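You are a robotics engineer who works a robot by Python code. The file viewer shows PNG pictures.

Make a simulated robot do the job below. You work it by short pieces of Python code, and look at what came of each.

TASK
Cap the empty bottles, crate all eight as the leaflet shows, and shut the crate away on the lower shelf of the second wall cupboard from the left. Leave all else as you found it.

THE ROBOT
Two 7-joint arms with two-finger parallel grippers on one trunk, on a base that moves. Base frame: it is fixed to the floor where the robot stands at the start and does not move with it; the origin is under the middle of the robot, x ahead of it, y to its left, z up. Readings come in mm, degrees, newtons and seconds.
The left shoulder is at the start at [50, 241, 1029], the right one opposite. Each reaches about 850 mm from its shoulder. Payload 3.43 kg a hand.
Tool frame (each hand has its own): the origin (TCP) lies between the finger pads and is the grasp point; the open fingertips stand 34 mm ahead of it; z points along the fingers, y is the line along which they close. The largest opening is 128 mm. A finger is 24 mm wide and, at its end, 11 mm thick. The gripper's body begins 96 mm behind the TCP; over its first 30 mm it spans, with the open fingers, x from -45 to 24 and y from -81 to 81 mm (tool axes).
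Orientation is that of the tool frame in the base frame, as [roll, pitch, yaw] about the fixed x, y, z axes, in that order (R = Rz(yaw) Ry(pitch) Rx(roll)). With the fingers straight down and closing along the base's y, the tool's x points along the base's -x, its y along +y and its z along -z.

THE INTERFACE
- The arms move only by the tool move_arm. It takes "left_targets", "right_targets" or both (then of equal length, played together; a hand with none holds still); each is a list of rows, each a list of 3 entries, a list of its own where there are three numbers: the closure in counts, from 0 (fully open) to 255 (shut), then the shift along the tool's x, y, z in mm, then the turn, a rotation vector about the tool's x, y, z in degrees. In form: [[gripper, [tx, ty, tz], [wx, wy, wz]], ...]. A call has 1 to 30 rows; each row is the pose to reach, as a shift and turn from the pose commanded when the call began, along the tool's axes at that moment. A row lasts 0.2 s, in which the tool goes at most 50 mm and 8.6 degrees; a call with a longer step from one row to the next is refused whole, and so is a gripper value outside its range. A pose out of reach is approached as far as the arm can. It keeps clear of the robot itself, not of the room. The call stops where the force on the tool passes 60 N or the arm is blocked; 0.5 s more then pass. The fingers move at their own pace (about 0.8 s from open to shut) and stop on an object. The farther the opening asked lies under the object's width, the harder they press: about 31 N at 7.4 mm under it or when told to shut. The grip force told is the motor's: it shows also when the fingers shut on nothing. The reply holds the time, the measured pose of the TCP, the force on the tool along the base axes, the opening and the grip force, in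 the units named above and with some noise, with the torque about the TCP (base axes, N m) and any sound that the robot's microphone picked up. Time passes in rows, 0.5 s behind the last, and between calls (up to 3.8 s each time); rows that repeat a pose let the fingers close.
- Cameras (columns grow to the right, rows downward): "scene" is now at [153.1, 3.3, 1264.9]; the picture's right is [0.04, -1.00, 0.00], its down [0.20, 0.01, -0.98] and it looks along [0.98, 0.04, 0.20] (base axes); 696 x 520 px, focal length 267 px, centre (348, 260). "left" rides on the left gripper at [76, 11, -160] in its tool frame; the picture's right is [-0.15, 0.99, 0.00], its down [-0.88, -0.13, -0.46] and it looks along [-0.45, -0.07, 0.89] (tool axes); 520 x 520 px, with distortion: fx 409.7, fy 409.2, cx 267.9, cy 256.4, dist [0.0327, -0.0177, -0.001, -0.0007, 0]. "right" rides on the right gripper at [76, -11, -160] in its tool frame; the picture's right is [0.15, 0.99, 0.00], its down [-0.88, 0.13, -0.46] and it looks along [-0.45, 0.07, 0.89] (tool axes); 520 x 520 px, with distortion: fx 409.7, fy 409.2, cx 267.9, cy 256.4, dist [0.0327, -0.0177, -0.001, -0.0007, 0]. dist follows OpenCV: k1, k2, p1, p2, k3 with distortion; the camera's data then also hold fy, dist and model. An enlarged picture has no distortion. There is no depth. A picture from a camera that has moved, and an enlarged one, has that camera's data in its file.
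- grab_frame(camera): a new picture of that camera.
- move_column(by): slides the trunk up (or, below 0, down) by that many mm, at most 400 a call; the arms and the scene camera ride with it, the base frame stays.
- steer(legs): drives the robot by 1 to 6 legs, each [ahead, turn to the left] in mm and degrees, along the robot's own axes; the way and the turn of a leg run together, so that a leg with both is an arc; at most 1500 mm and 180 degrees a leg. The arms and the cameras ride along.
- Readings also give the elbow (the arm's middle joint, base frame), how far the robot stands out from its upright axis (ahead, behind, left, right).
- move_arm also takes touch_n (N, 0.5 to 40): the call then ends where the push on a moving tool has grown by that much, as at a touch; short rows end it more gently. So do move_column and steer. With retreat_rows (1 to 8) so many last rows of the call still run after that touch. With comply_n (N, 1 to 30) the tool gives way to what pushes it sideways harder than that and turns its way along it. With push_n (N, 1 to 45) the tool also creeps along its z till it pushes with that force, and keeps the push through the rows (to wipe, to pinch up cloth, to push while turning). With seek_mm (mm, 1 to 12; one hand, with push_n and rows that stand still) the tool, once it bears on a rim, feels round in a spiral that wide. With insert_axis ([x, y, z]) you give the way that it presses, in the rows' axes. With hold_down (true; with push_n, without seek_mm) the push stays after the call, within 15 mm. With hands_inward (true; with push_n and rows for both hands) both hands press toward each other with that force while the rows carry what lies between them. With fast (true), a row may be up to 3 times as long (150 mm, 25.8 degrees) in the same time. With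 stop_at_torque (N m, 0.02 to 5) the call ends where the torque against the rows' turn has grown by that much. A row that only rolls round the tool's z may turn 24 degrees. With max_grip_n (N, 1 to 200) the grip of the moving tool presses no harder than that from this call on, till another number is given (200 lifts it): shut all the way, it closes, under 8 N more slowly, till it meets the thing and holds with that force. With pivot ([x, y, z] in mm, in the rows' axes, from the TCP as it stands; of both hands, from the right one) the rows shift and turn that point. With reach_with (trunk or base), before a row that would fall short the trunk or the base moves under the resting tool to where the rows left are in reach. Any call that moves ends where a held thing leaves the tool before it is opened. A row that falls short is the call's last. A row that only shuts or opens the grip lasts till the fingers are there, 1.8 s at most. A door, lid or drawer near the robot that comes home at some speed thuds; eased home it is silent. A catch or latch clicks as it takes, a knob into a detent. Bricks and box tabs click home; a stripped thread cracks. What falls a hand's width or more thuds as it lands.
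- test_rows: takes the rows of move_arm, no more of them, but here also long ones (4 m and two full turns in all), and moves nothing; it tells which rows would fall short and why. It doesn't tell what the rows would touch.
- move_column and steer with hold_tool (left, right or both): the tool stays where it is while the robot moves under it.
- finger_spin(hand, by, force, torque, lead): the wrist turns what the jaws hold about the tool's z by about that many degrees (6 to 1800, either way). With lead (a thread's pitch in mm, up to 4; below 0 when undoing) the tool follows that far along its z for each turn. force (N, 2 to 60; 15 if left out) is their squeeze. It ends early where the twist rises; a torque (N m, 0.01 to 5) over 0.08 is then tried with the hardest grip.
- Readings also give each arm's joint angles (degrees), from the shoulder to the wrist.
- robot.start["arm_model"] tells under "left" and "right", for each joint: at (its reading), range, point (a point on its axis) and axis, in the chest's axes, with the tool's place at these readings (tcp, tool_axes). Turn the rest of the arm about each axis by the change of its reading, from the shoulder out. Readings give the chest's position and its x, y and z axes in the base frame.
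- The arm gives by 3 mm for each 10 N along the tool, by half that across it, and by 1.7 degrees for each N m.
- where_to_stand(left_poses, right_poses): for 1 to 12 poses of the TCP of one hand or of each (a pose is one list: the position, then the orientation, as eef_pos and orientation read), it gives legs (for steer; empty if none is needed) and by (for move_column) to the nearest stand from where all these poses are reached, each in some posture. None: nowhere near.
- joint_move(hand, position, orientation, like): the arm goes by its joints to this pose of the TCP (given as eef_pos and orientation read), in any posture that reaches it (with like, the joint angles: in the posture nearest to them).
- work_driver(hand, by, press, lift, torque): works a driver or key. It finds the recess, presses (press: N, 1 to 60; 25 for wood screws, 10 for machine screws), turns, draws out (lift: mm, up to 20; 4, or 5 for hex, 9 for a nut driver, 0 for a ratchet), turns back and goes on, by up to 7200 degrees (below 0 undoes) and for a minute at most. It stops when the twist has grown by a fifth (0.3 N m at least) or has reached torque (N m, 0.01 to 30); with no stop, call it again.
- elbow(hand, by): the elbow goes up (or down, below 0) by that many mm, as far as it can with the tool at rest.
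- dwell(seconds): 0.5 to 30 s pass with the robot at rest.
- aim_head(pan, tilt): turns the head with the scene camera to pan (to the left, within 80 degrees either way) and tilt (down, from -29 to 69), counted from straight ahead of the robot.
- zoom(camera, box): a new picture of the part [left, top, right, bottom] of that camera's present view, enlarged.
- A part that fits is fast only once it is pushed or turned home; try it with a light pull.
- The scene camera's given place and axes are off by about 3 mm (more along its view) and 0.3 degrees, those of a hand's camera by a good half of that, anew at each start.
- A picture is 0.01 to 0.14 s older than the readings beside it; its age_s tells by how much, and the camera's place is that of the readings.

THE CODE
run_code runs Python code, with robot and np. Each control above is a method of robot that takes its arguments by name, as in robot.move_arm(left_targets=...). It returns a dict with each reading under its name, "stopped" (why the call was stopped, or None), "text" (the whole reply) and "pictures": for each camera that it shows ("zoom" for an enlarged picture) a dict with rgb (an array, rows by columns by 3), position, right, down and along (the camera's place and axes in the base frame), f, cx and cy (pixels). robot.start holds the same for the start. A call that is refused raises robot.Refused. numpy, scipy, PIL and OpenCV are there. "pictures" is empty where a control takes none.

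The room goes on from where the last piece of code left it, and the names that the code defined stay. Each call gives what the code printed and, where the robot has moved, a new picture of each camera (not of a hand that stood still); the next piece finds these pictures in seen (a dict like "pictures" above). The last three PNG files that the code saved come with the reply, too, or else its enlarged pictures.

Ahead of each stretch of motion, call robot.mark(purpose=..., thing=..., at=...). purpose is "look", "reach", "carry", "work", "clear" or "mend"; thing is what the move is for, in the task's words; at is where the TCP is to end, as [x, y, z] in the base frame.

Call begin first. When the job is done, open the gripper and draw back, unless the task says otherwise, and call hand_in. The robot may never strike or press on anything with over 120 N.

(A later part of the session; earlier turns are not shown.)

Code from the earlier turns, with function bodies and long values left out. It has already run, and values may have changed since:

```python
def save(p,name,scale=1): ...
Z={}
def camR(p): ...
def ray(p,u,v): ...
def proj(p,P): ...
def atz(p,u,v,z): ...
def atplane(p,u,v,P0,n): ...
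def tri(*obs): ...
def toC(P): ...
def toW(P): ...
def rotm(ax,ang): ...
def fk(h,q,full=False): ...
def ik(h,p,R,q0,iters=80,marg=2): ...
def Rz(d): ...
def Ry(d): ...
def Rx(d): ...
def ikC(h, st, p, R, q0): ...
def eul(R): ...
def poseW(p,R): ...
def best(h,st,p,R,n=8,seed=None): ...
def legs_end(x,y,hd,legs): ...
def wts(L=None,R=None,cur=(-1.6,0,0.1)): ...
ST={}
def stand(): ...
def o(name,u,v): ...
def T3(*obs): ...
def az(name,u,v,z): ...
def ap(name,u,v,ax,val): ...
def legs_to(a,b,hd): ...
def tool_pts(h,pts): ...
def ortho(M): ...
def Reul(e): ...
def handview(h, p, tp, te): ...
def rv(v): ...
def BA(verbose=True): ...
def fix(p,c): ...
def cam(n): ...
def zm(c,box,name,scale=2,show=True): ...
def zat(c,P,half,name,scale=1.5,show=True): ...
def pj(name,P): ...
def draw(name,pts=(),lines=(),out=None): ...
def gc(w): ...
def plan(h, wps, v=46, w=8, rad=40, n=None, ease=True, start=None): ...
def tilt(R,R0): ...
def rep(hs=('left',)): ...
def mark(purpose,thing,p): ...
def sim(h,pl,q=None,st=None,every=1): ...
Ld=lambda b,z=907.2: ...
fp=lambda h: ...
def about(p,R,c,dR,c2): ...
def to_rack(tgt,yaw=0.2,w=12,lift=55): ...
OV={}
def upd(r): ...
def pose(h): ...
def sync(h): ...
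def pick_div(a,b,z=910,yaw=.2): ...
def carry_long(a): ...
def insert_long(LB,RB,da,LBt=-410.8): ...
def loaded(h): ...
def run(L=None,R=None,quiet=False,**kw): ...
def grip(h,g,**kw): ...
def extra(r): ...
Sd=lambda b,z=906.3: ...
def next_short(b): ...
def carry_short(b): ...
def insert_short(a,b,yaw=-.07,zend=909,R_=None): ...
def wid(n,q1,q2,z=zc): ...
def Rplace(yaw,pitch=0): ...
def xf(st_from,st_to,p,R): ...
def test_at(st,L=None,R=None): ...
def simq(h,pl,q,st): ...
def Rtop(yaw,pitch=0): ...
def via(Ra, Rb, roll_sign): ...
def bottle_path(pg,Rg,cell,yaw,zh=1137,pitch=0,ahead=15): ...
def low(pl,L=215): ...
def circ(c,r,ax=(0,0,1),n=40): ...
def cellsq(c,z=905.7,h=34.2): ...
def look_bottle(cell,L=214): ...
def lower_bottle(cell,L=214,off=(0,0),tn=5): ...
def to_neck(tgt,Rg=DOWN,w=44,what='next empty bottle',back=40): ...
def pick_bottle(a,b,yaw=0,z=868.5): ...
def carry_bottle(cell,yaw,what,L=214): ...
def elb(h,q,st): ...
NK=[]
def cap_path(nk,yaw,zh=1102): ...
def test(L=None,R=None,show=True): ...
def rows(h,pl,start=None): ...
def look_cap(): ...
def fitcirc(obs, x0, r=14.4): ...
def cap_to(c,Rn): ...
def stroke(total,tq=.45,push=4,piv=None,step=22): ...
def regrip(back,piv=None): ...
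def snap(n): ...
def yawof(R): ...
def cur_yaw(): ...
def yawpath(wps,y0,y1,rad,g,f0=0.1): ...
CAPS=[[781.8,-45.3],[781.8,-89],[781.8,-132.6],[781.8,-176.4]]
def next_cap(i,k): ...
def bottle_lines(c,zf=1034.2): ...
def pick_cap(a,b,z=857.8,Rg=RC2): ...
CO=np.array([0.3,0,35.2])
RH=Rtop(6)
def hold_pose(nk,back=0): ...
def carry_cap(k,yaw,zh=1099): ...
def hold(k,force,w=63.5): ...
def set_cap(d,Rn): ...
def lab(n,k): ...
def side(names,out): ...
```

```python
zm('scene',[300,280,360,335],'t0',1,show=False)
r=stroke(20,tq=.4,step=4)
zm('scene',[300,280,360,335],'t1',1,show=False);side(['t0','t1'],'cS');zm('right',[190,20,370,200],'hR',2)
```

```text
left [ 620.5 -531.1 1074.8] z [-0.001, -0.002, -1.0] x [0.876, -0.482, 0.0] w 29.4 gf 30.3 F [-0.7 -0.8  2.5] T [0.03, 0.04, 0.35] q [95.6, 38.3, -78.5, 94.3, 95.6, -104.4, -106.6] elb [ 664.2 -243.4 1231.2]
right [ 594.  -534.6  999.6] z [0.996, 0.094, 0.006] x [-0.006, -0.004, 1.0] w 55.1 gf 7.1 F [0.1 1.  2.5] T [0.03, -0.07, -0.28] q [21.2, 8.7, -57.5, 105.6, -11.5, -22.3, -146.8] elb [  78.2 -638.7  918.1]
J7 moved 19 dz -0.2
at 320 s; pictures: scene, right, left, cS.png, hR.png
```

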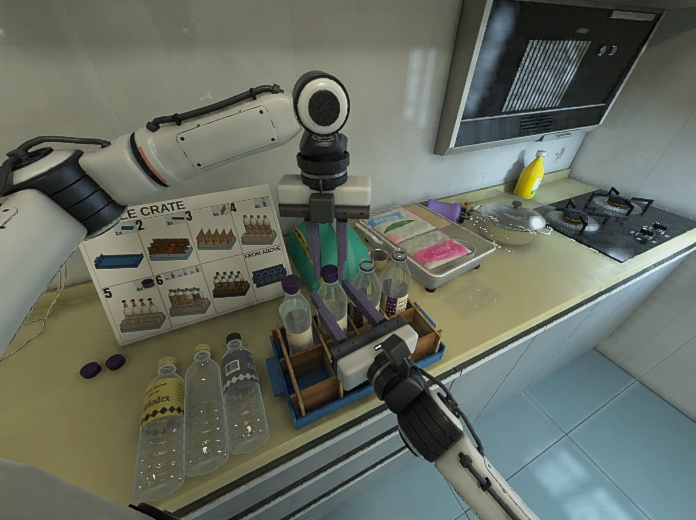

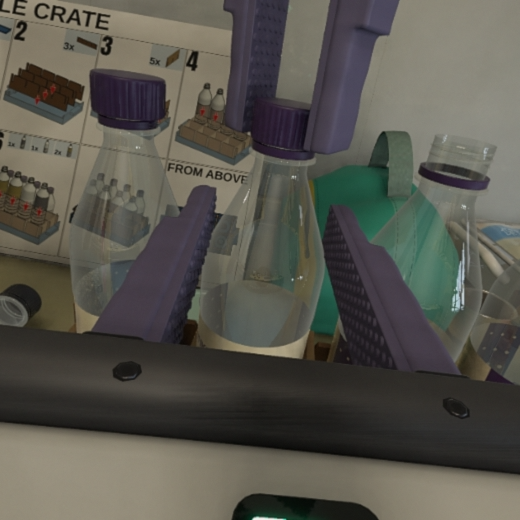

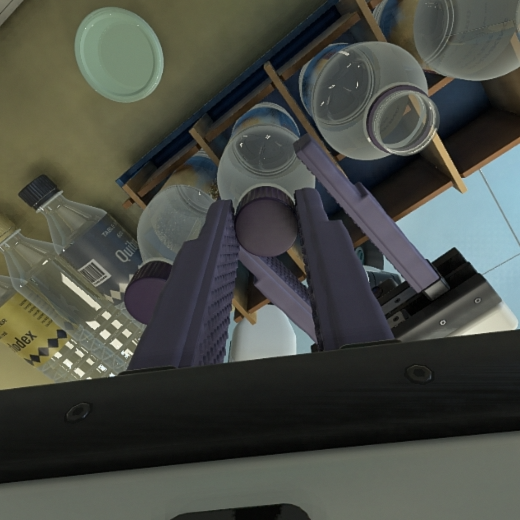

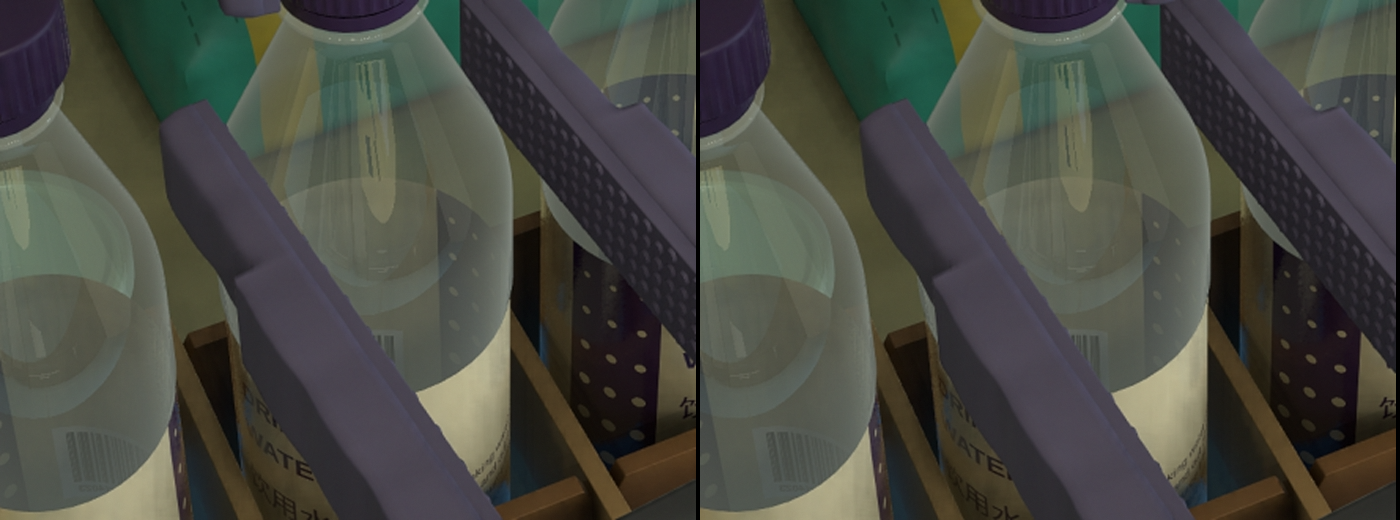

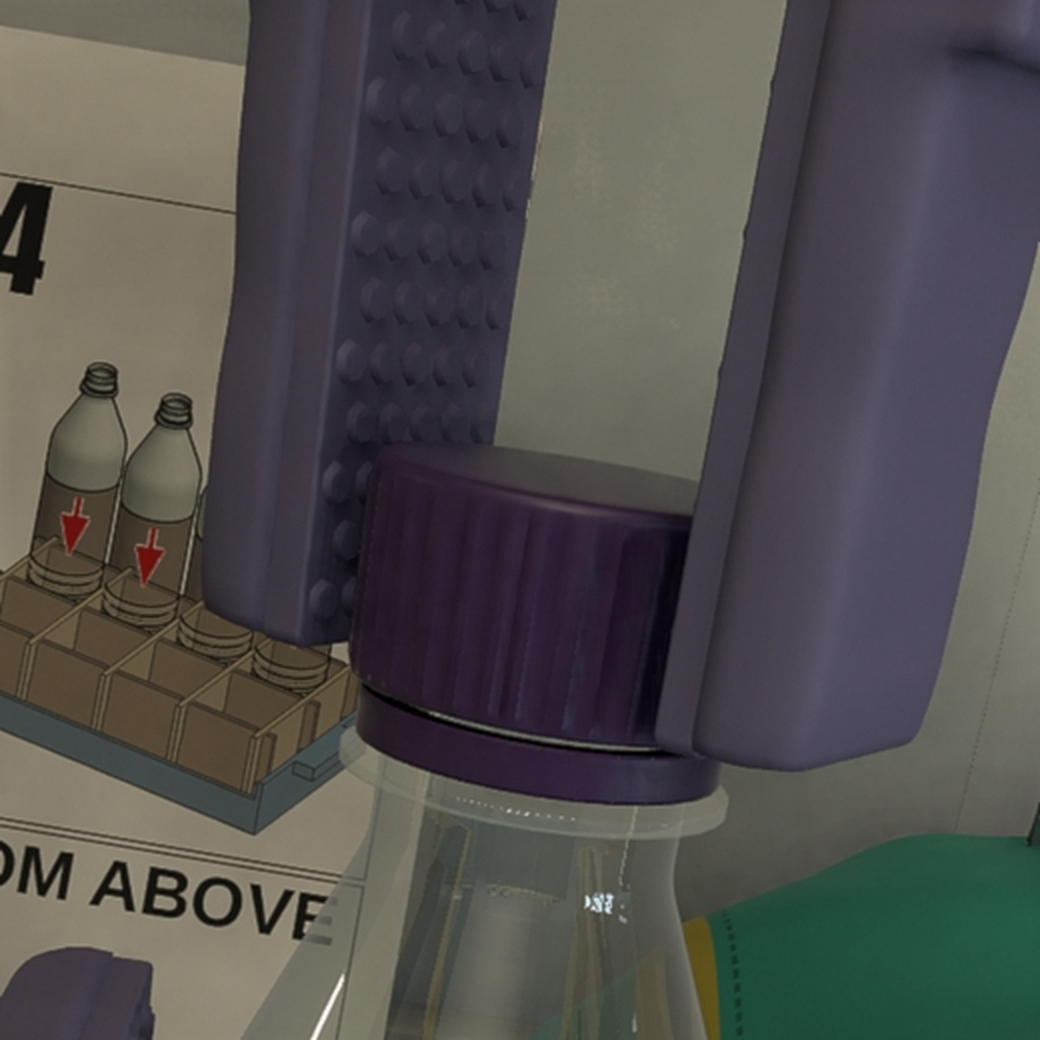

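```python
r=stroke(16,tq=.3,step=4)
zm('scene',[300,280,360,335],'t2',1,show=False);side(['t1','t2'],'cS');zm('right',[190,20,370,200],'hR',2)
```

```text
left [ 620.  -531.2 1074.3] z [-0.001, -0.004, -1.0] x [0.703, -0.711, 0.002] w 29.4 gf 31.2 F [-1.1 -0.1  2.9] T [0.03, -0.01, 0.18] q [94.8, 38.3, -77.4, 94.3, 95.1, -104.9, -123.1] elb [ 660.3 -245.  1229.3]
right [ 594.7 -533.9 1000.4] z [0.996, 0.094, 0.007] x [-0.007, -0.002, 1.0] w 54.6 gf 5.4 F [0.7 0.4 4.2] T [0.05, -0.12, -0.1] q [21.4, 8.8, -57.5, 105.6, -11.3, -22.1, -146.7] elb [  79.3 -639.3  919.3]
J7 moved 16 dz -0.5
at 322 s; pictures: scene, right, left, cS.png, hR.png
```

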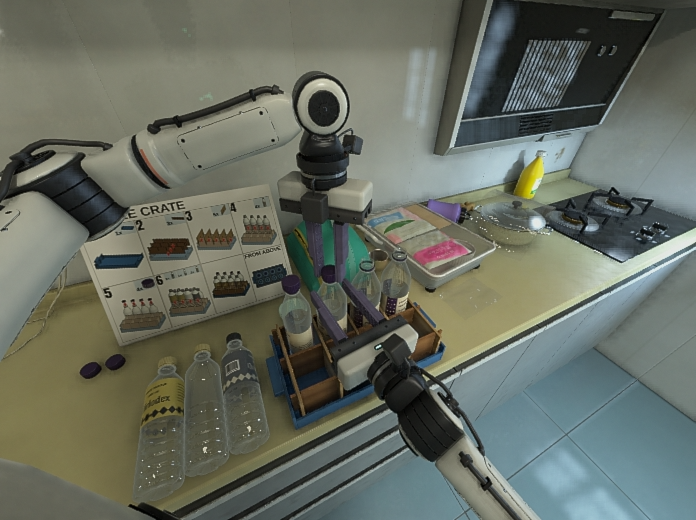

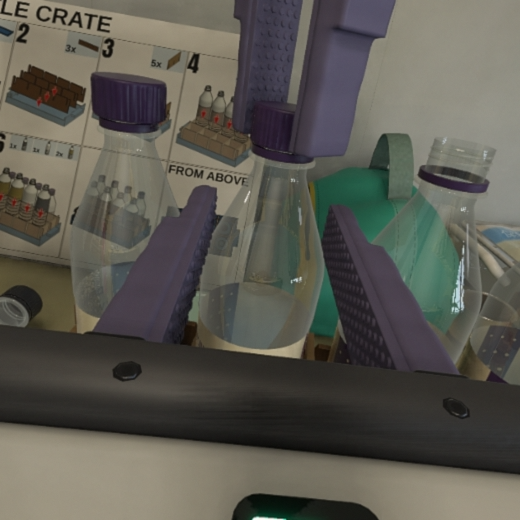

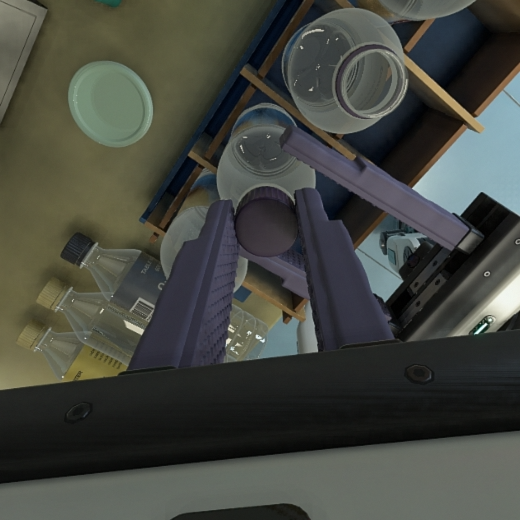

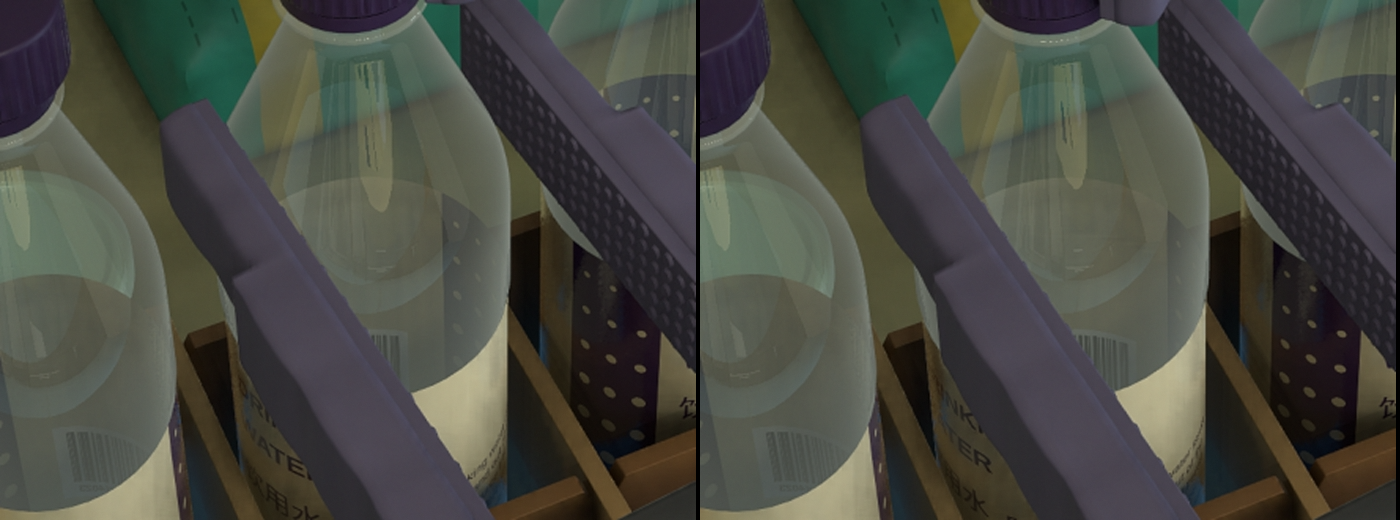

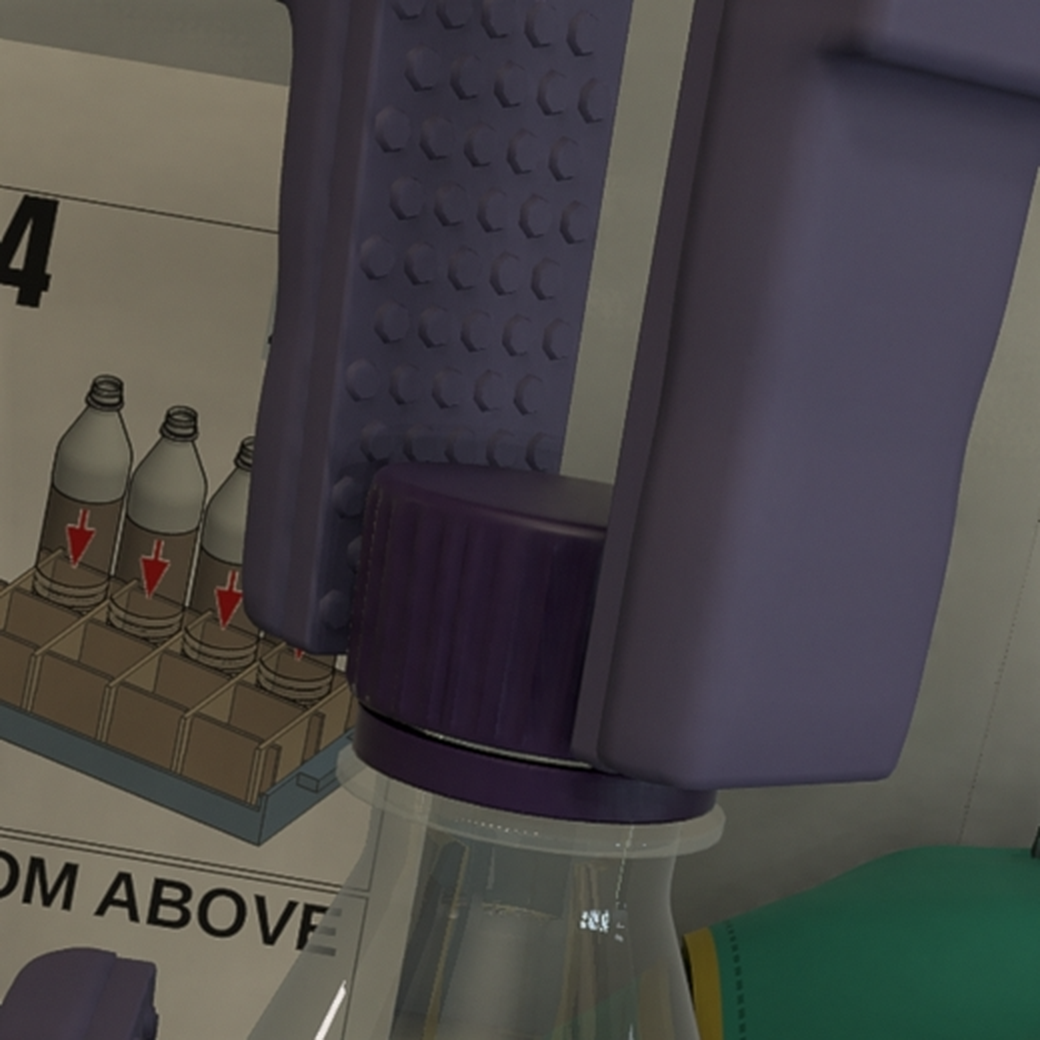

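```python
def snug(total,push=15,tq=.5,step=4,rest=3):
    n=int(np.ceil(total/step));rw=[[255,[0,0,0],[0,0,0]]]*rest+[[255,[0,0,0],[0,0,float(total*(i+1)/n)]] for i in range(n)]
    j0=ST['left_joint angles'][6];z0=pose('left')[0][2]
    r=upd(robot.move_arm(left_targets=rw,push_n=push,stop_at_torque=tq,pivot=[CO[0],CO[1],0.]));extra(r);rep(('left','right'))
    print('J7 moved',round(j0-ST['left_joint angles'][6]),'dz',round(pose('left')[0][2]-z0,1));return r
r=snug(16)
zm('scene',[300,280,360,335],'t3',1,show=False);side(['t2','t3'],'cS');zm('right',[190,20,370,200],'hR',2)
```

```text
left [ 620.2 -532.3 1068.7] z [0.004, -0.004, -1.0] x [0.479, -0.878, 0.005] w 29.4 gf 31.2 F [ 0.1  1.5 13.5] T [0.12, 0.09, 0.15] q [93.6, 38.2, -76.7, 94.6, 94.1, -104.9, -139.2] elb [ 665.  -245.9 1224.7]
right [ 594.8 -534.9 1000.1] z [0.995, 0.098, 0.005] x [-0.004, -0.003, 1.0] w 53.5 gf 8.5 F [-0.3  0.2  2.3] T [0.05, -0.05, -0.09] q [21.5, 8.9, -57.6, 105.5, -11.2, -22.0, -146.6] elb [  79.3 -639.3  919.3]
J7 moved 16 dz -5.6
at 324 s; pictures: scene, right, left, cS.png, hR.png
```

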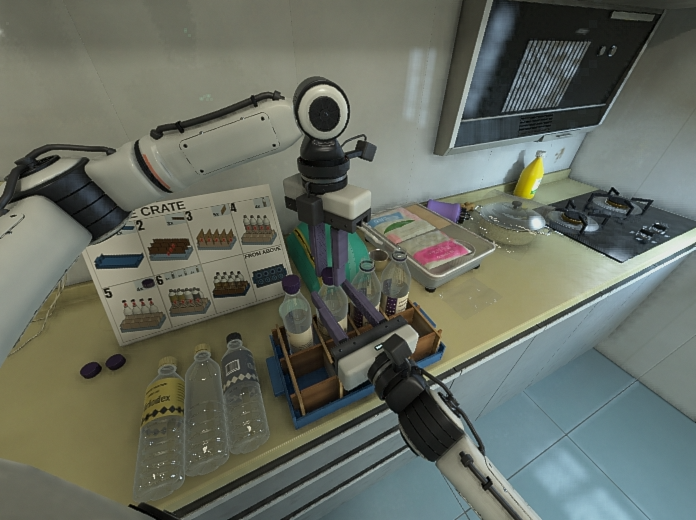

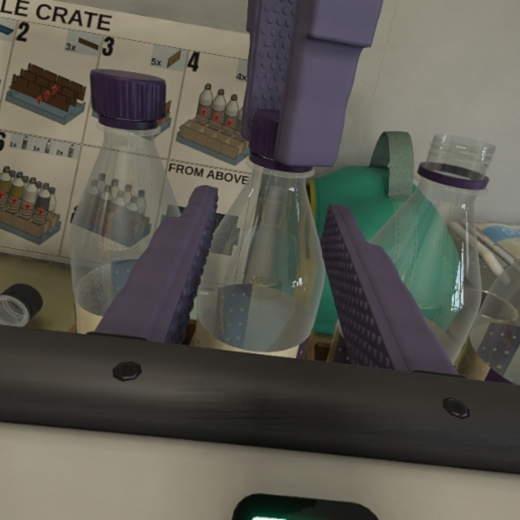

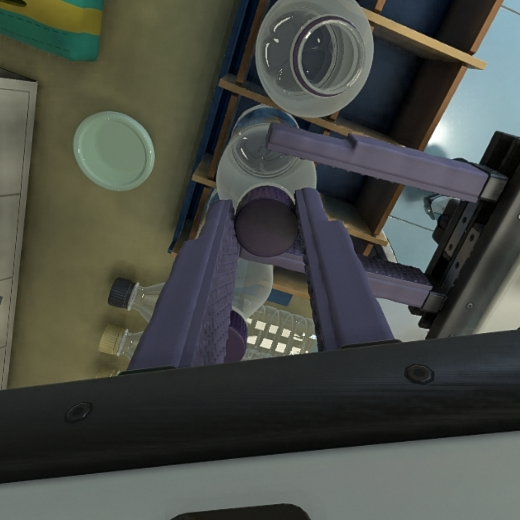

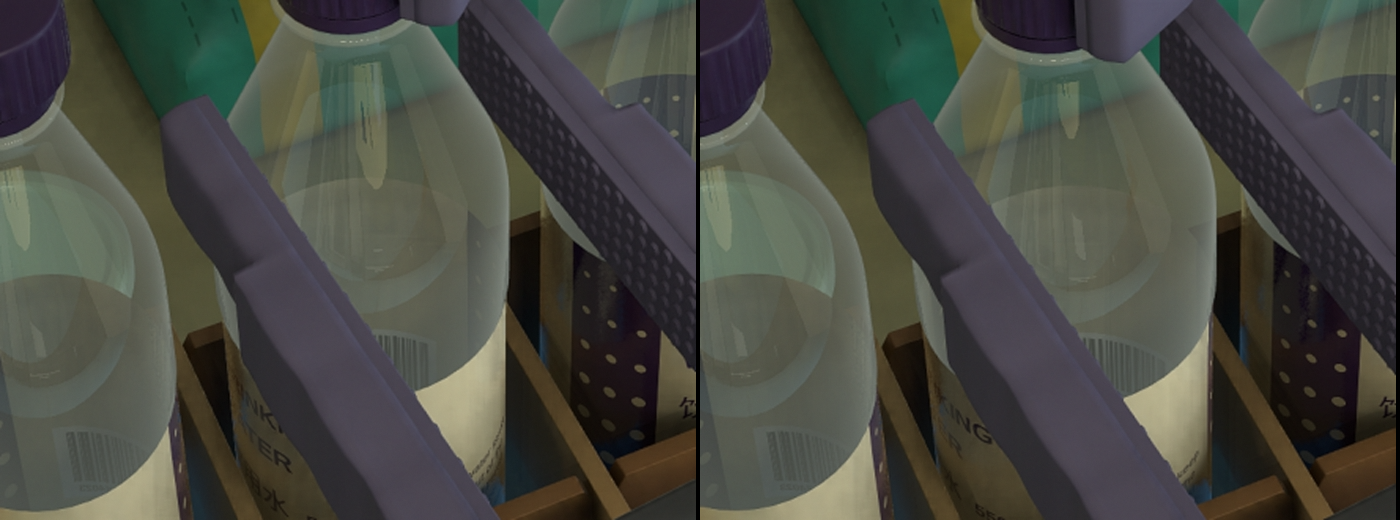

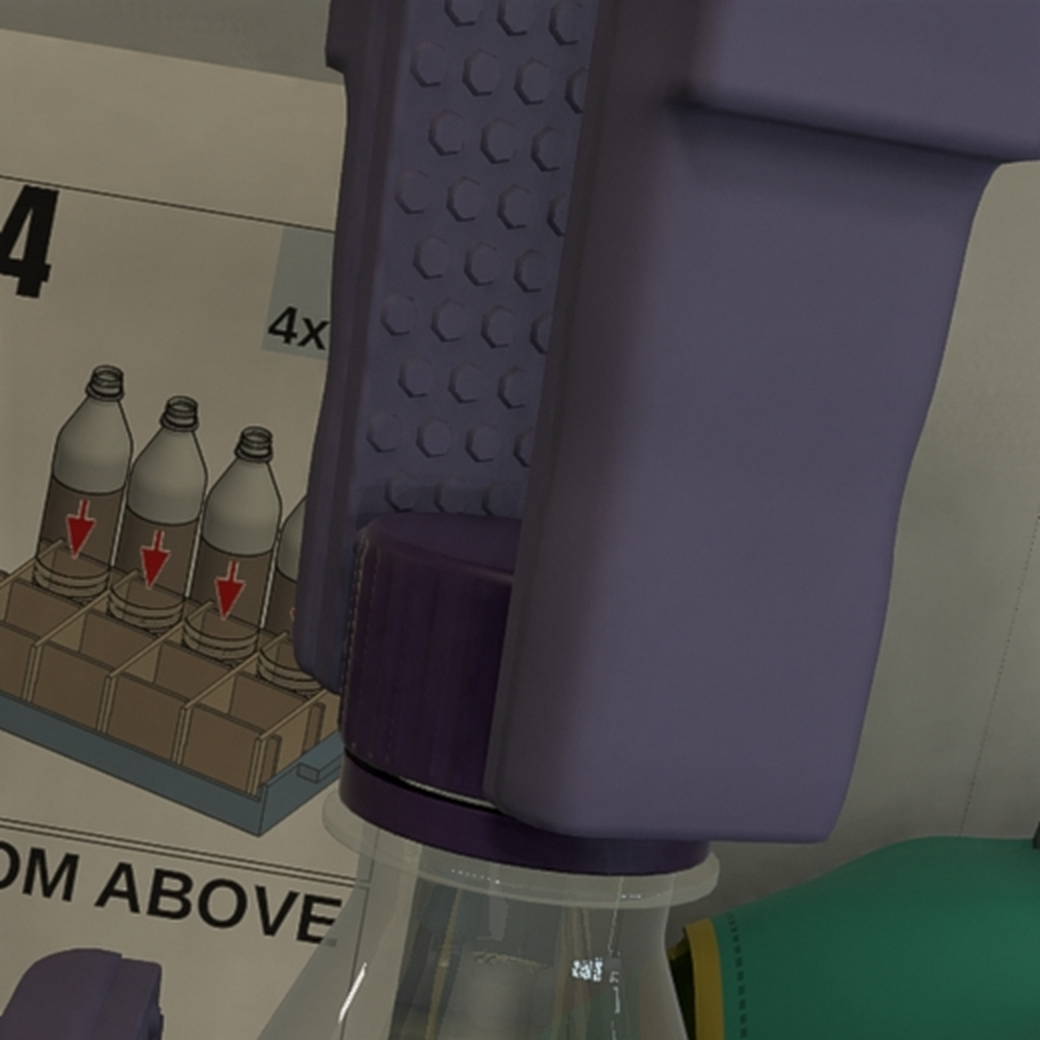

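```python
OV.clear();p,R=pose('left');mark('clear','capped bottle',p+[0,0,6])
r=run([(p+[0,0,3],R,255),(p+[0,0,5.5],R,255),(p+[0,0,6],R,gc(44)),(p+[0,0,6],R,gc(44)),(p+[0,0,6],R,gc(44))]);rep(('right',))
zm('scene',[300,280,360,335],'t4',1,show=False);side(['t2','t4'],'cS');zm('right',[190,20,370,200],'hR',2)
```

```text
left [ 620.2 -532.8 1068.8] z [-0.004, -0.004, -1.0] x [0.474, -0.88, 0.002] w 44.3 gf 0.2 F [-0.9 -0.   0.4] T [0.01, 0.02, 0.03] q [96.7, 38.7, -81.1, 94.4, 96.6, -102.4, -139.8] elb [ 660.9 -241.  1236. ]
right [ 593.6 -534.6 1002.3] z [0.995, 0.099, 0.01] x [-0.01, -0.004, 1.0] w 51.6 gf 6.0 F [-0.4  0.6  7.1] T [0.0, -0.15, -0.01] q [22.1, 9.1, -57.8, 106.1, -10.7, -22.5, -146.5] elb [  80.7 -644.9  921.9]
at 326 s; pictures: scene, right, left, cS.png, hR.png
```

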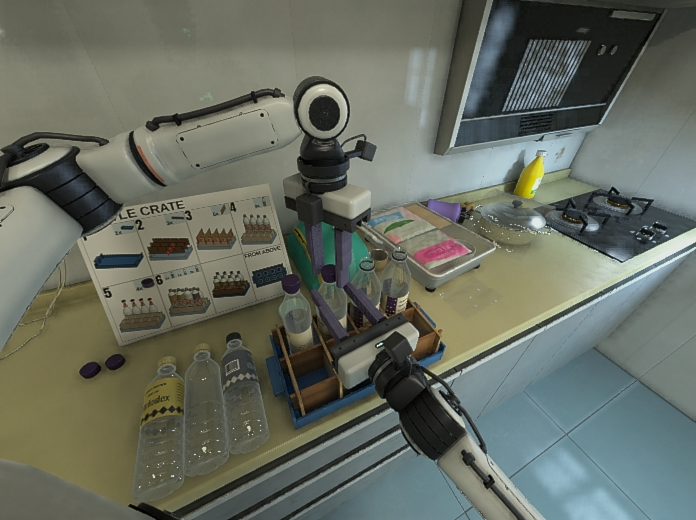

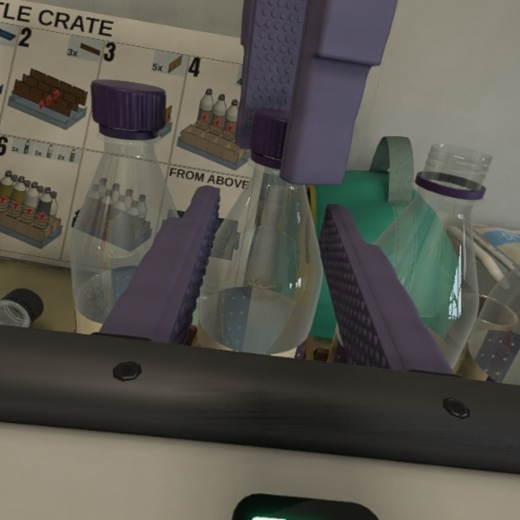

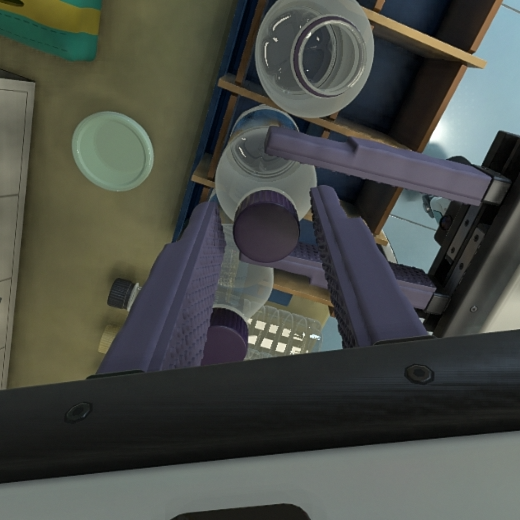

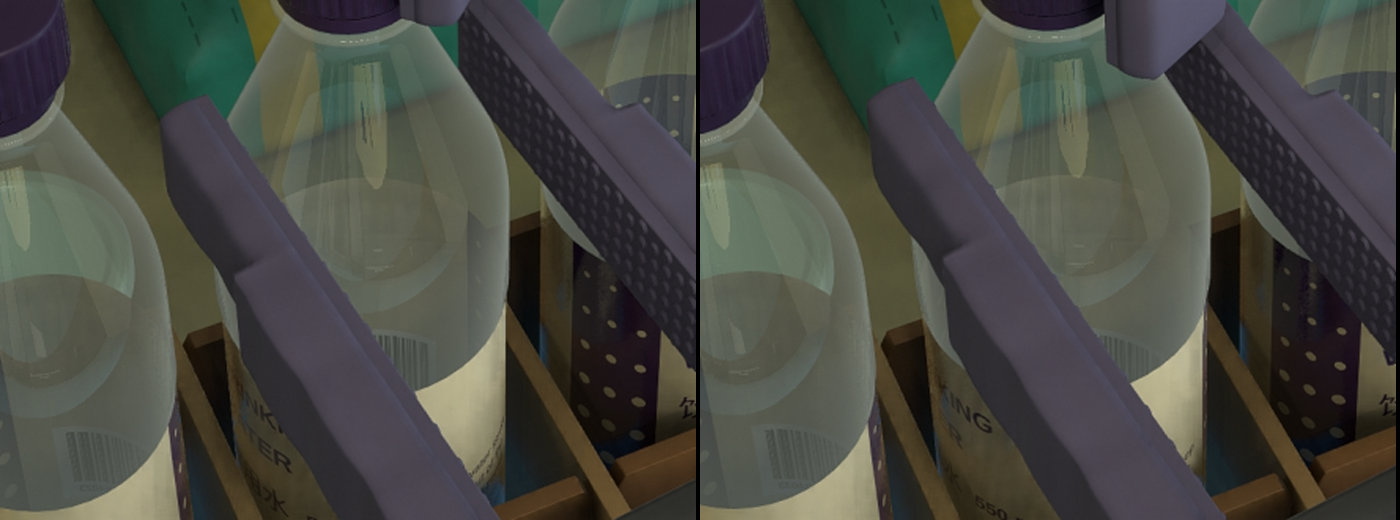

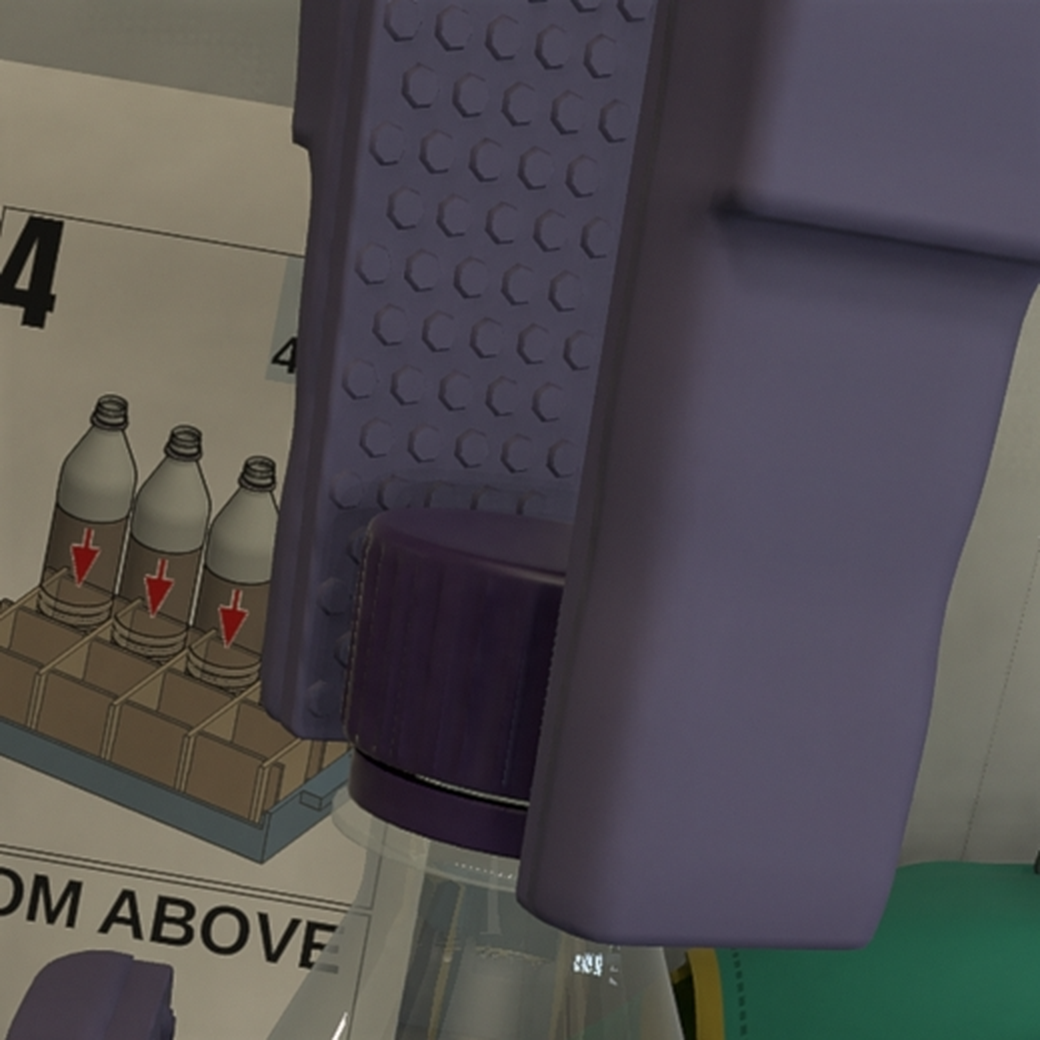

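```python
def next_cap(i,k,pr):
    OV.clear();OV['right']=(np.array(pr,float),RH);p,R=pose('left');pr,Rr=pose('right');g=gc(44);tgt=np.array(CAPS[i]+[925.])
    plL=([] if ST['left_width']>40 else [(p,R,g)]*3)+yawpath([p+[0,0,45],[720,max(p[1]+130,-330),1105],tgt+[-5,0,70],tgt],cur_yaw(),-90,[20,90,40],g)
    q=pr-48*Rr[:,2]
    plR=[(pr,Rr,gc(62))]*4+[(x,y,gc(62)) for x,y,c in plan('right',[(q,Rr),(hold_pose(NK[k],48),RH)],v=25,rad=20)]
    print(len(plL),len(plR),cur_yaw())
    if not test(plL,plR): return
    mark('reach','next cap',CAPS[i]+[858]);run(plL,plR)
    sync('left');sync('right');zm('left',[150,80,390,320],'h1',1.5);draw('h1',[CAPS[i]+[835.8]],[circ(CAPS[i]+[835.8],15)])
    zm('right',[60,0,400,340],'hR',2);draw('hR',[],[circ(NK[k],14.4)])
print(CAPS,NK)
next_cap(1,2,[595.5,-535.3,998])
```

```text
[[781.8, -45.3], [781.8, -89], [781.8, -132.6], [781.8, -176.4]] [array([ 621.4, -462.2, 1037.9]), array([ 620.7, -533.8, 1037.9]), array([ 620. , -608.5, 1037.6]), array([ 619.7, -681.9, 1037.7])]
23 10 -241.7
every row is in reach
left [783.1 -86.9 925.9] z [-0.0, 0.002, -1.0] x [-0.005, 1.0, 0.002] w 44.3 gf 0.0 F [ 0.8 -0.4 -0.1] T [-0.04, 0.03, 0.08] q [91.6, 105.3, -97.9, 95.8, 88.9, -83.9, -54.1] elb [ 531.5   71.7 1198.2]
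right [ 547.  -615.2  997.2] z [0.995, 0.098, 0.003] x [-0.002, -0.007, 1.0] w 61.7 gf 0.1 F [0.2 0.3 0.5] T [-0.02, -0.0, 0.02] q [24.9, 26.0, -55.7, 112.2, -3.4, -16.4, -141.5] elb [  23.4 -709.3  947.4]
at 331 s; pictures: scene, right, left, h1.png, hR.png
```

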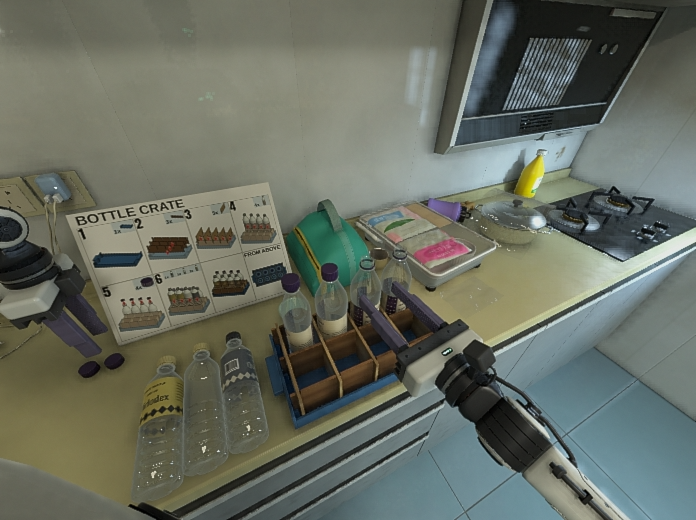

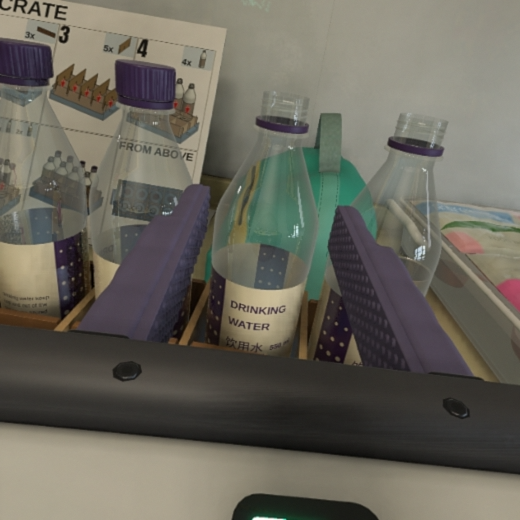

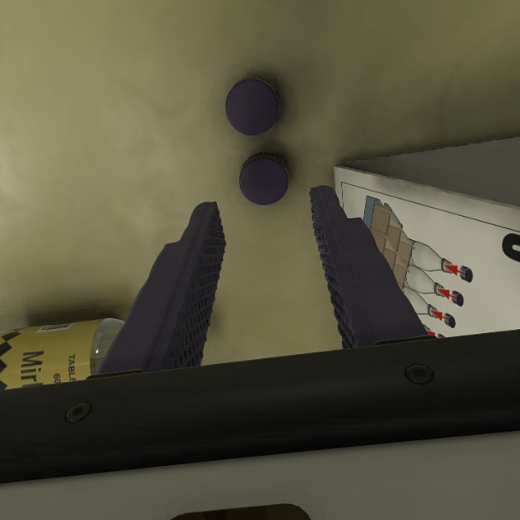

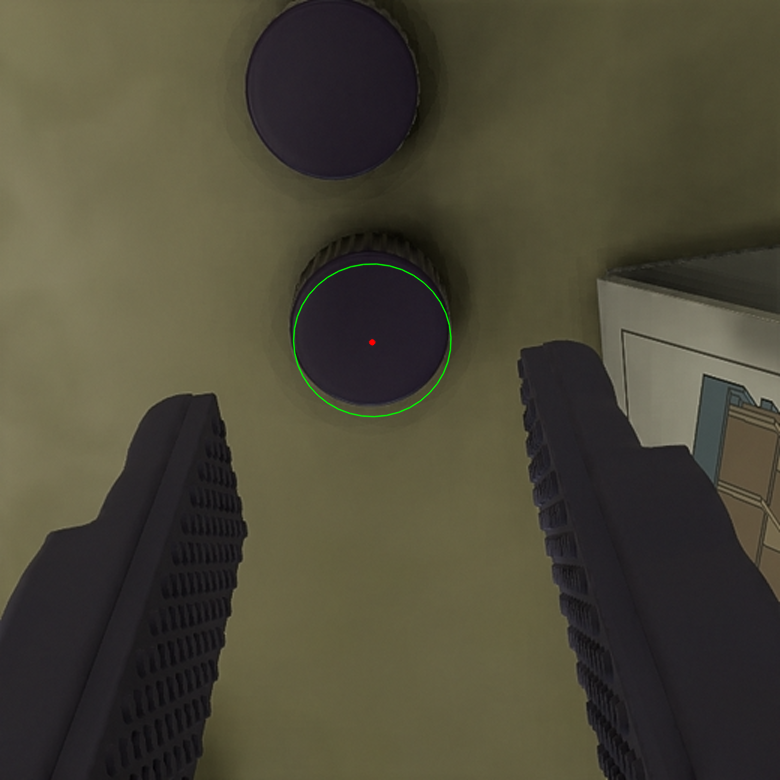

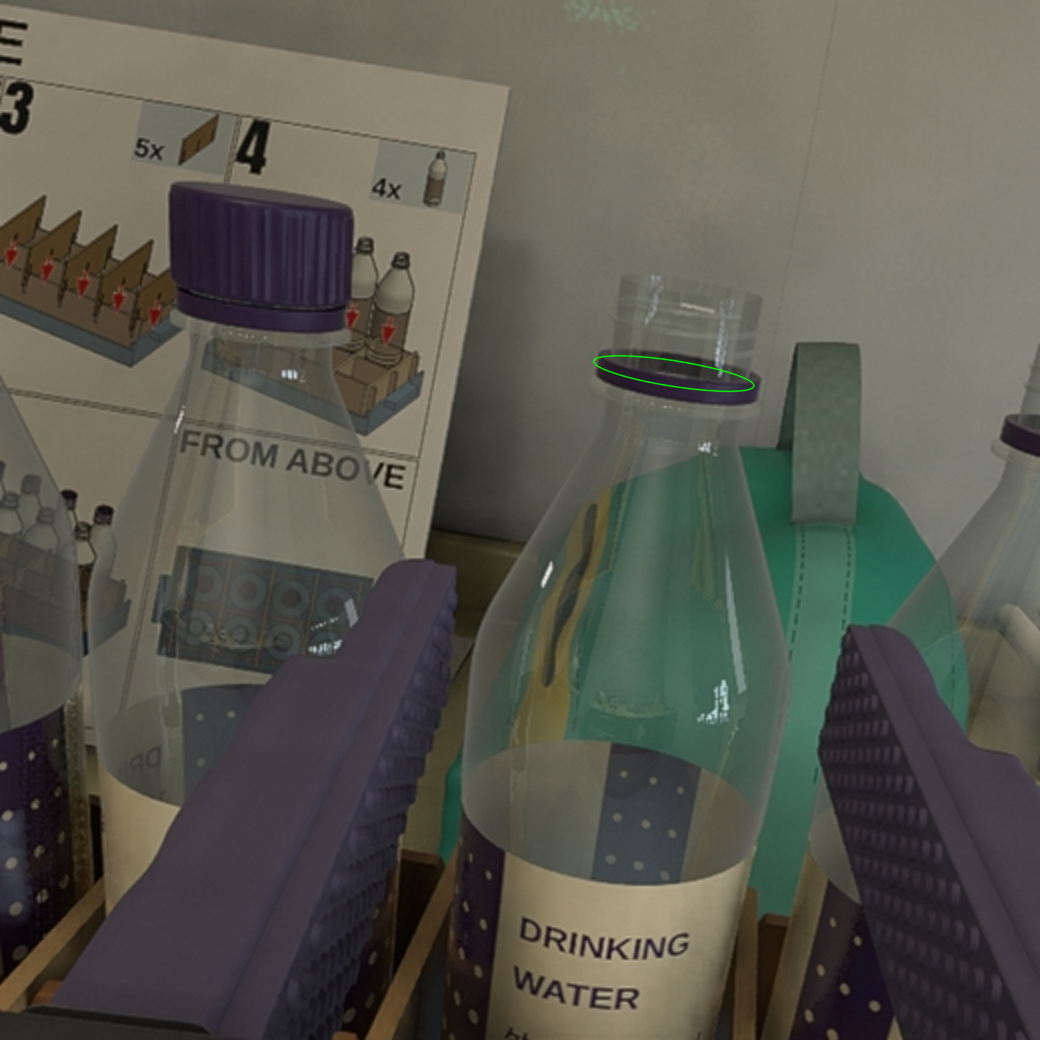

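```python
print(az('h1',370.5,328.5,835.8),az('h1',332,88,835.8))
zat('right',[620.3,-532.5,1042],43,'g1',1,show=False);zm('right',[0,20,86,106],'g0',1,show=False);side(['g0','g1'],'cS')
```

```text
[781.9 -86.3 835.8] [781.5 -42.6 835.8]
at 331 s; pictures: cS.png
```

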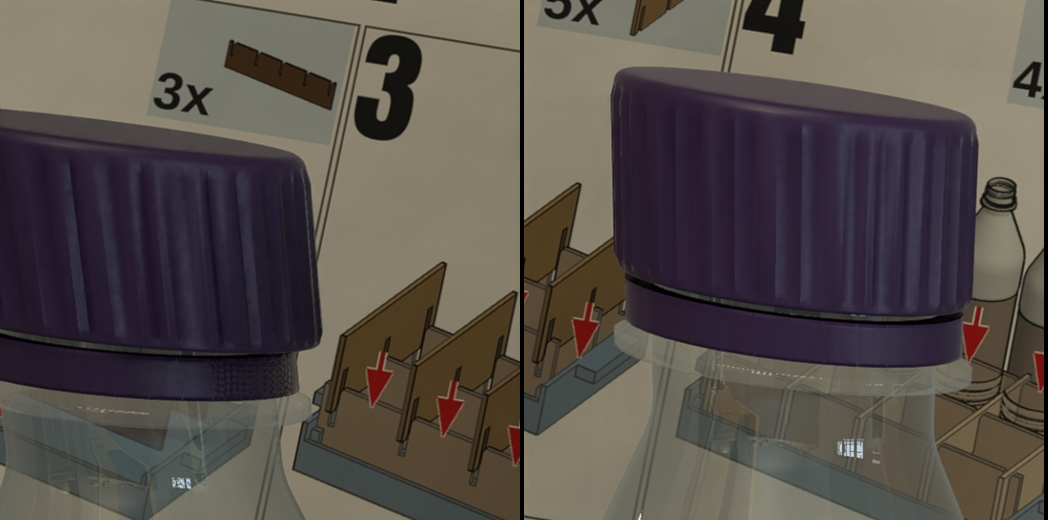

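```python
ok=pick_cap(781.7,-87.8);print(ok)
```

```text
left [780.7 -87.9 856.4] z [-0.002, 0.004, -1.0] x [0.009, 1.0, 0.003] w 29.4 gf 31.2 F [-0.9  0.2 -0.2] T [-0.01, 0.01, -0.03] q [86.2, 102.2, -106.7, 93.3, 89.6, -69.7, -54.4] elb [ 541.4   62.1 1195.9]
True
at 336 s; pictures: scene, left, hc.png
```

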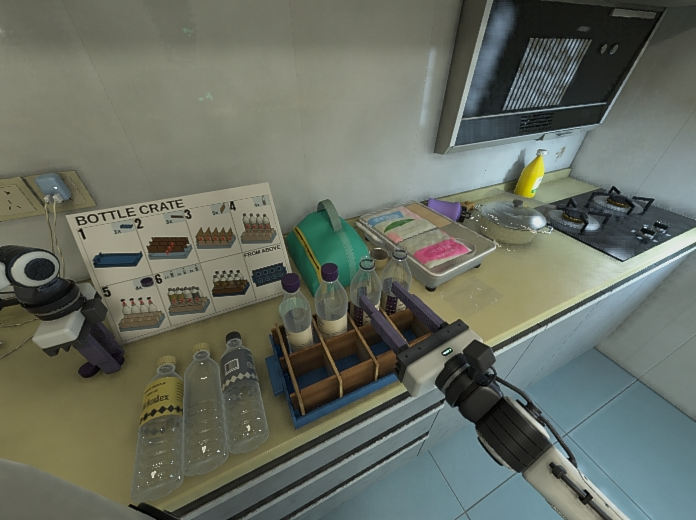

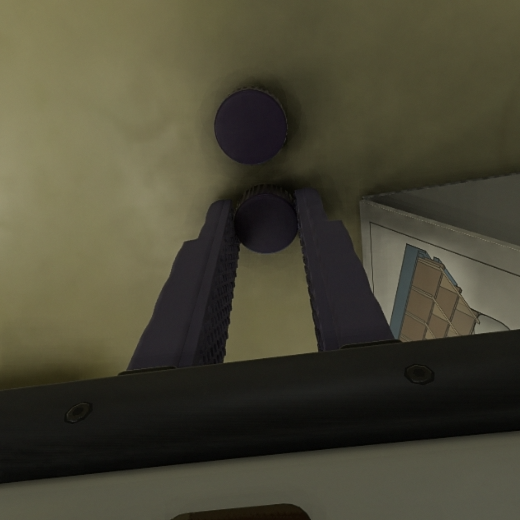

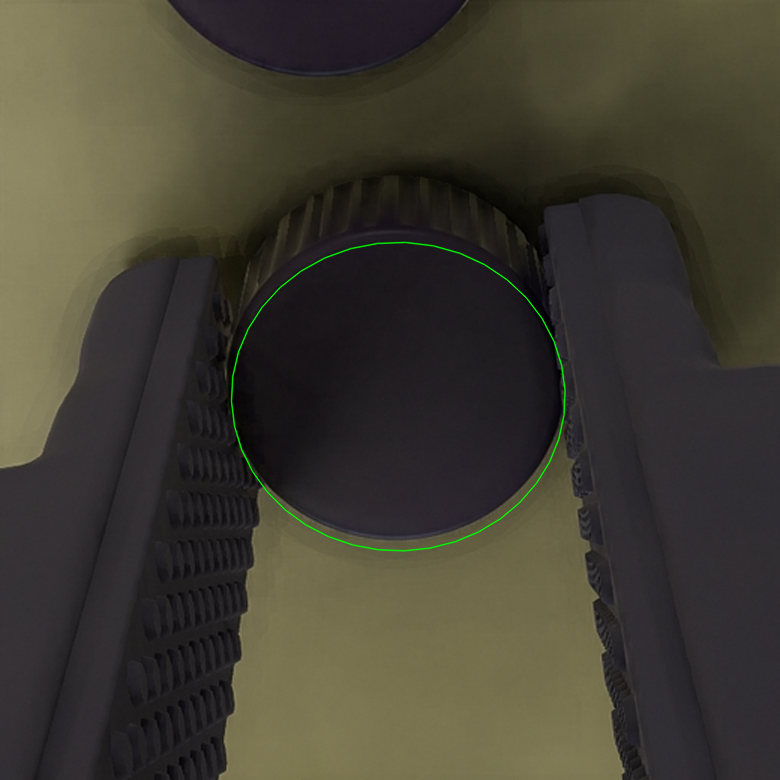

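```python
CO=np.array([0.7,0,sync('left')[0][2]-822]);print(CO)
Rn=carry_cap(2,66,zh=1094)
if Rn is not None:
    hold(2,8);look_cap()
```

```text
[ 0.7  0.  34.2]
every row is in reach
left [ 623.5 -607.9 1096.2] z [0.006, -0.008, -1.0] x [-0.404, -0.915, 0.005] w 29.4 gf 31.1 F [ 0.3  0.3 -0.1] T [-0.01, -0.01, -0.02] q [104.5, 24.2, -88.8, 74.2, 100.6, -100.0, 162.4] elb [ 636.  -312.6 1274.2]
right [ 593.7 -609.7  995.5] z [0.994, 0.108, -0.002] x [0.002, 0.003, 1.0] w 63.5 gf 0.0 F [-0.1  0.1 -0.3] T [-0.01, -0.03, 0.01] q [31.1, 19.5, -58.5, 102.5, -3.4, -15.2, -140.6] elb [  67.9 -704.3  952.1]
right [ 593.6 -611.3  997.4] z [0.994, 0.11, -0.002] x [0.001, 0.009, 1.0] w 57.4 gf 5.5 F [-0.3 -0.1  1.2] T [-0.08, -0.08, 0.03] q [30.3, 19.0, -57.5, 102.7, -0.4, -15.3, -144.9] elb [  71.5 -701.   950.1]
cap bottom centre [ 623.2 -608.8 1062. ]
at 344 s; pictures: scene, right, left, hR.png, hc.png
```

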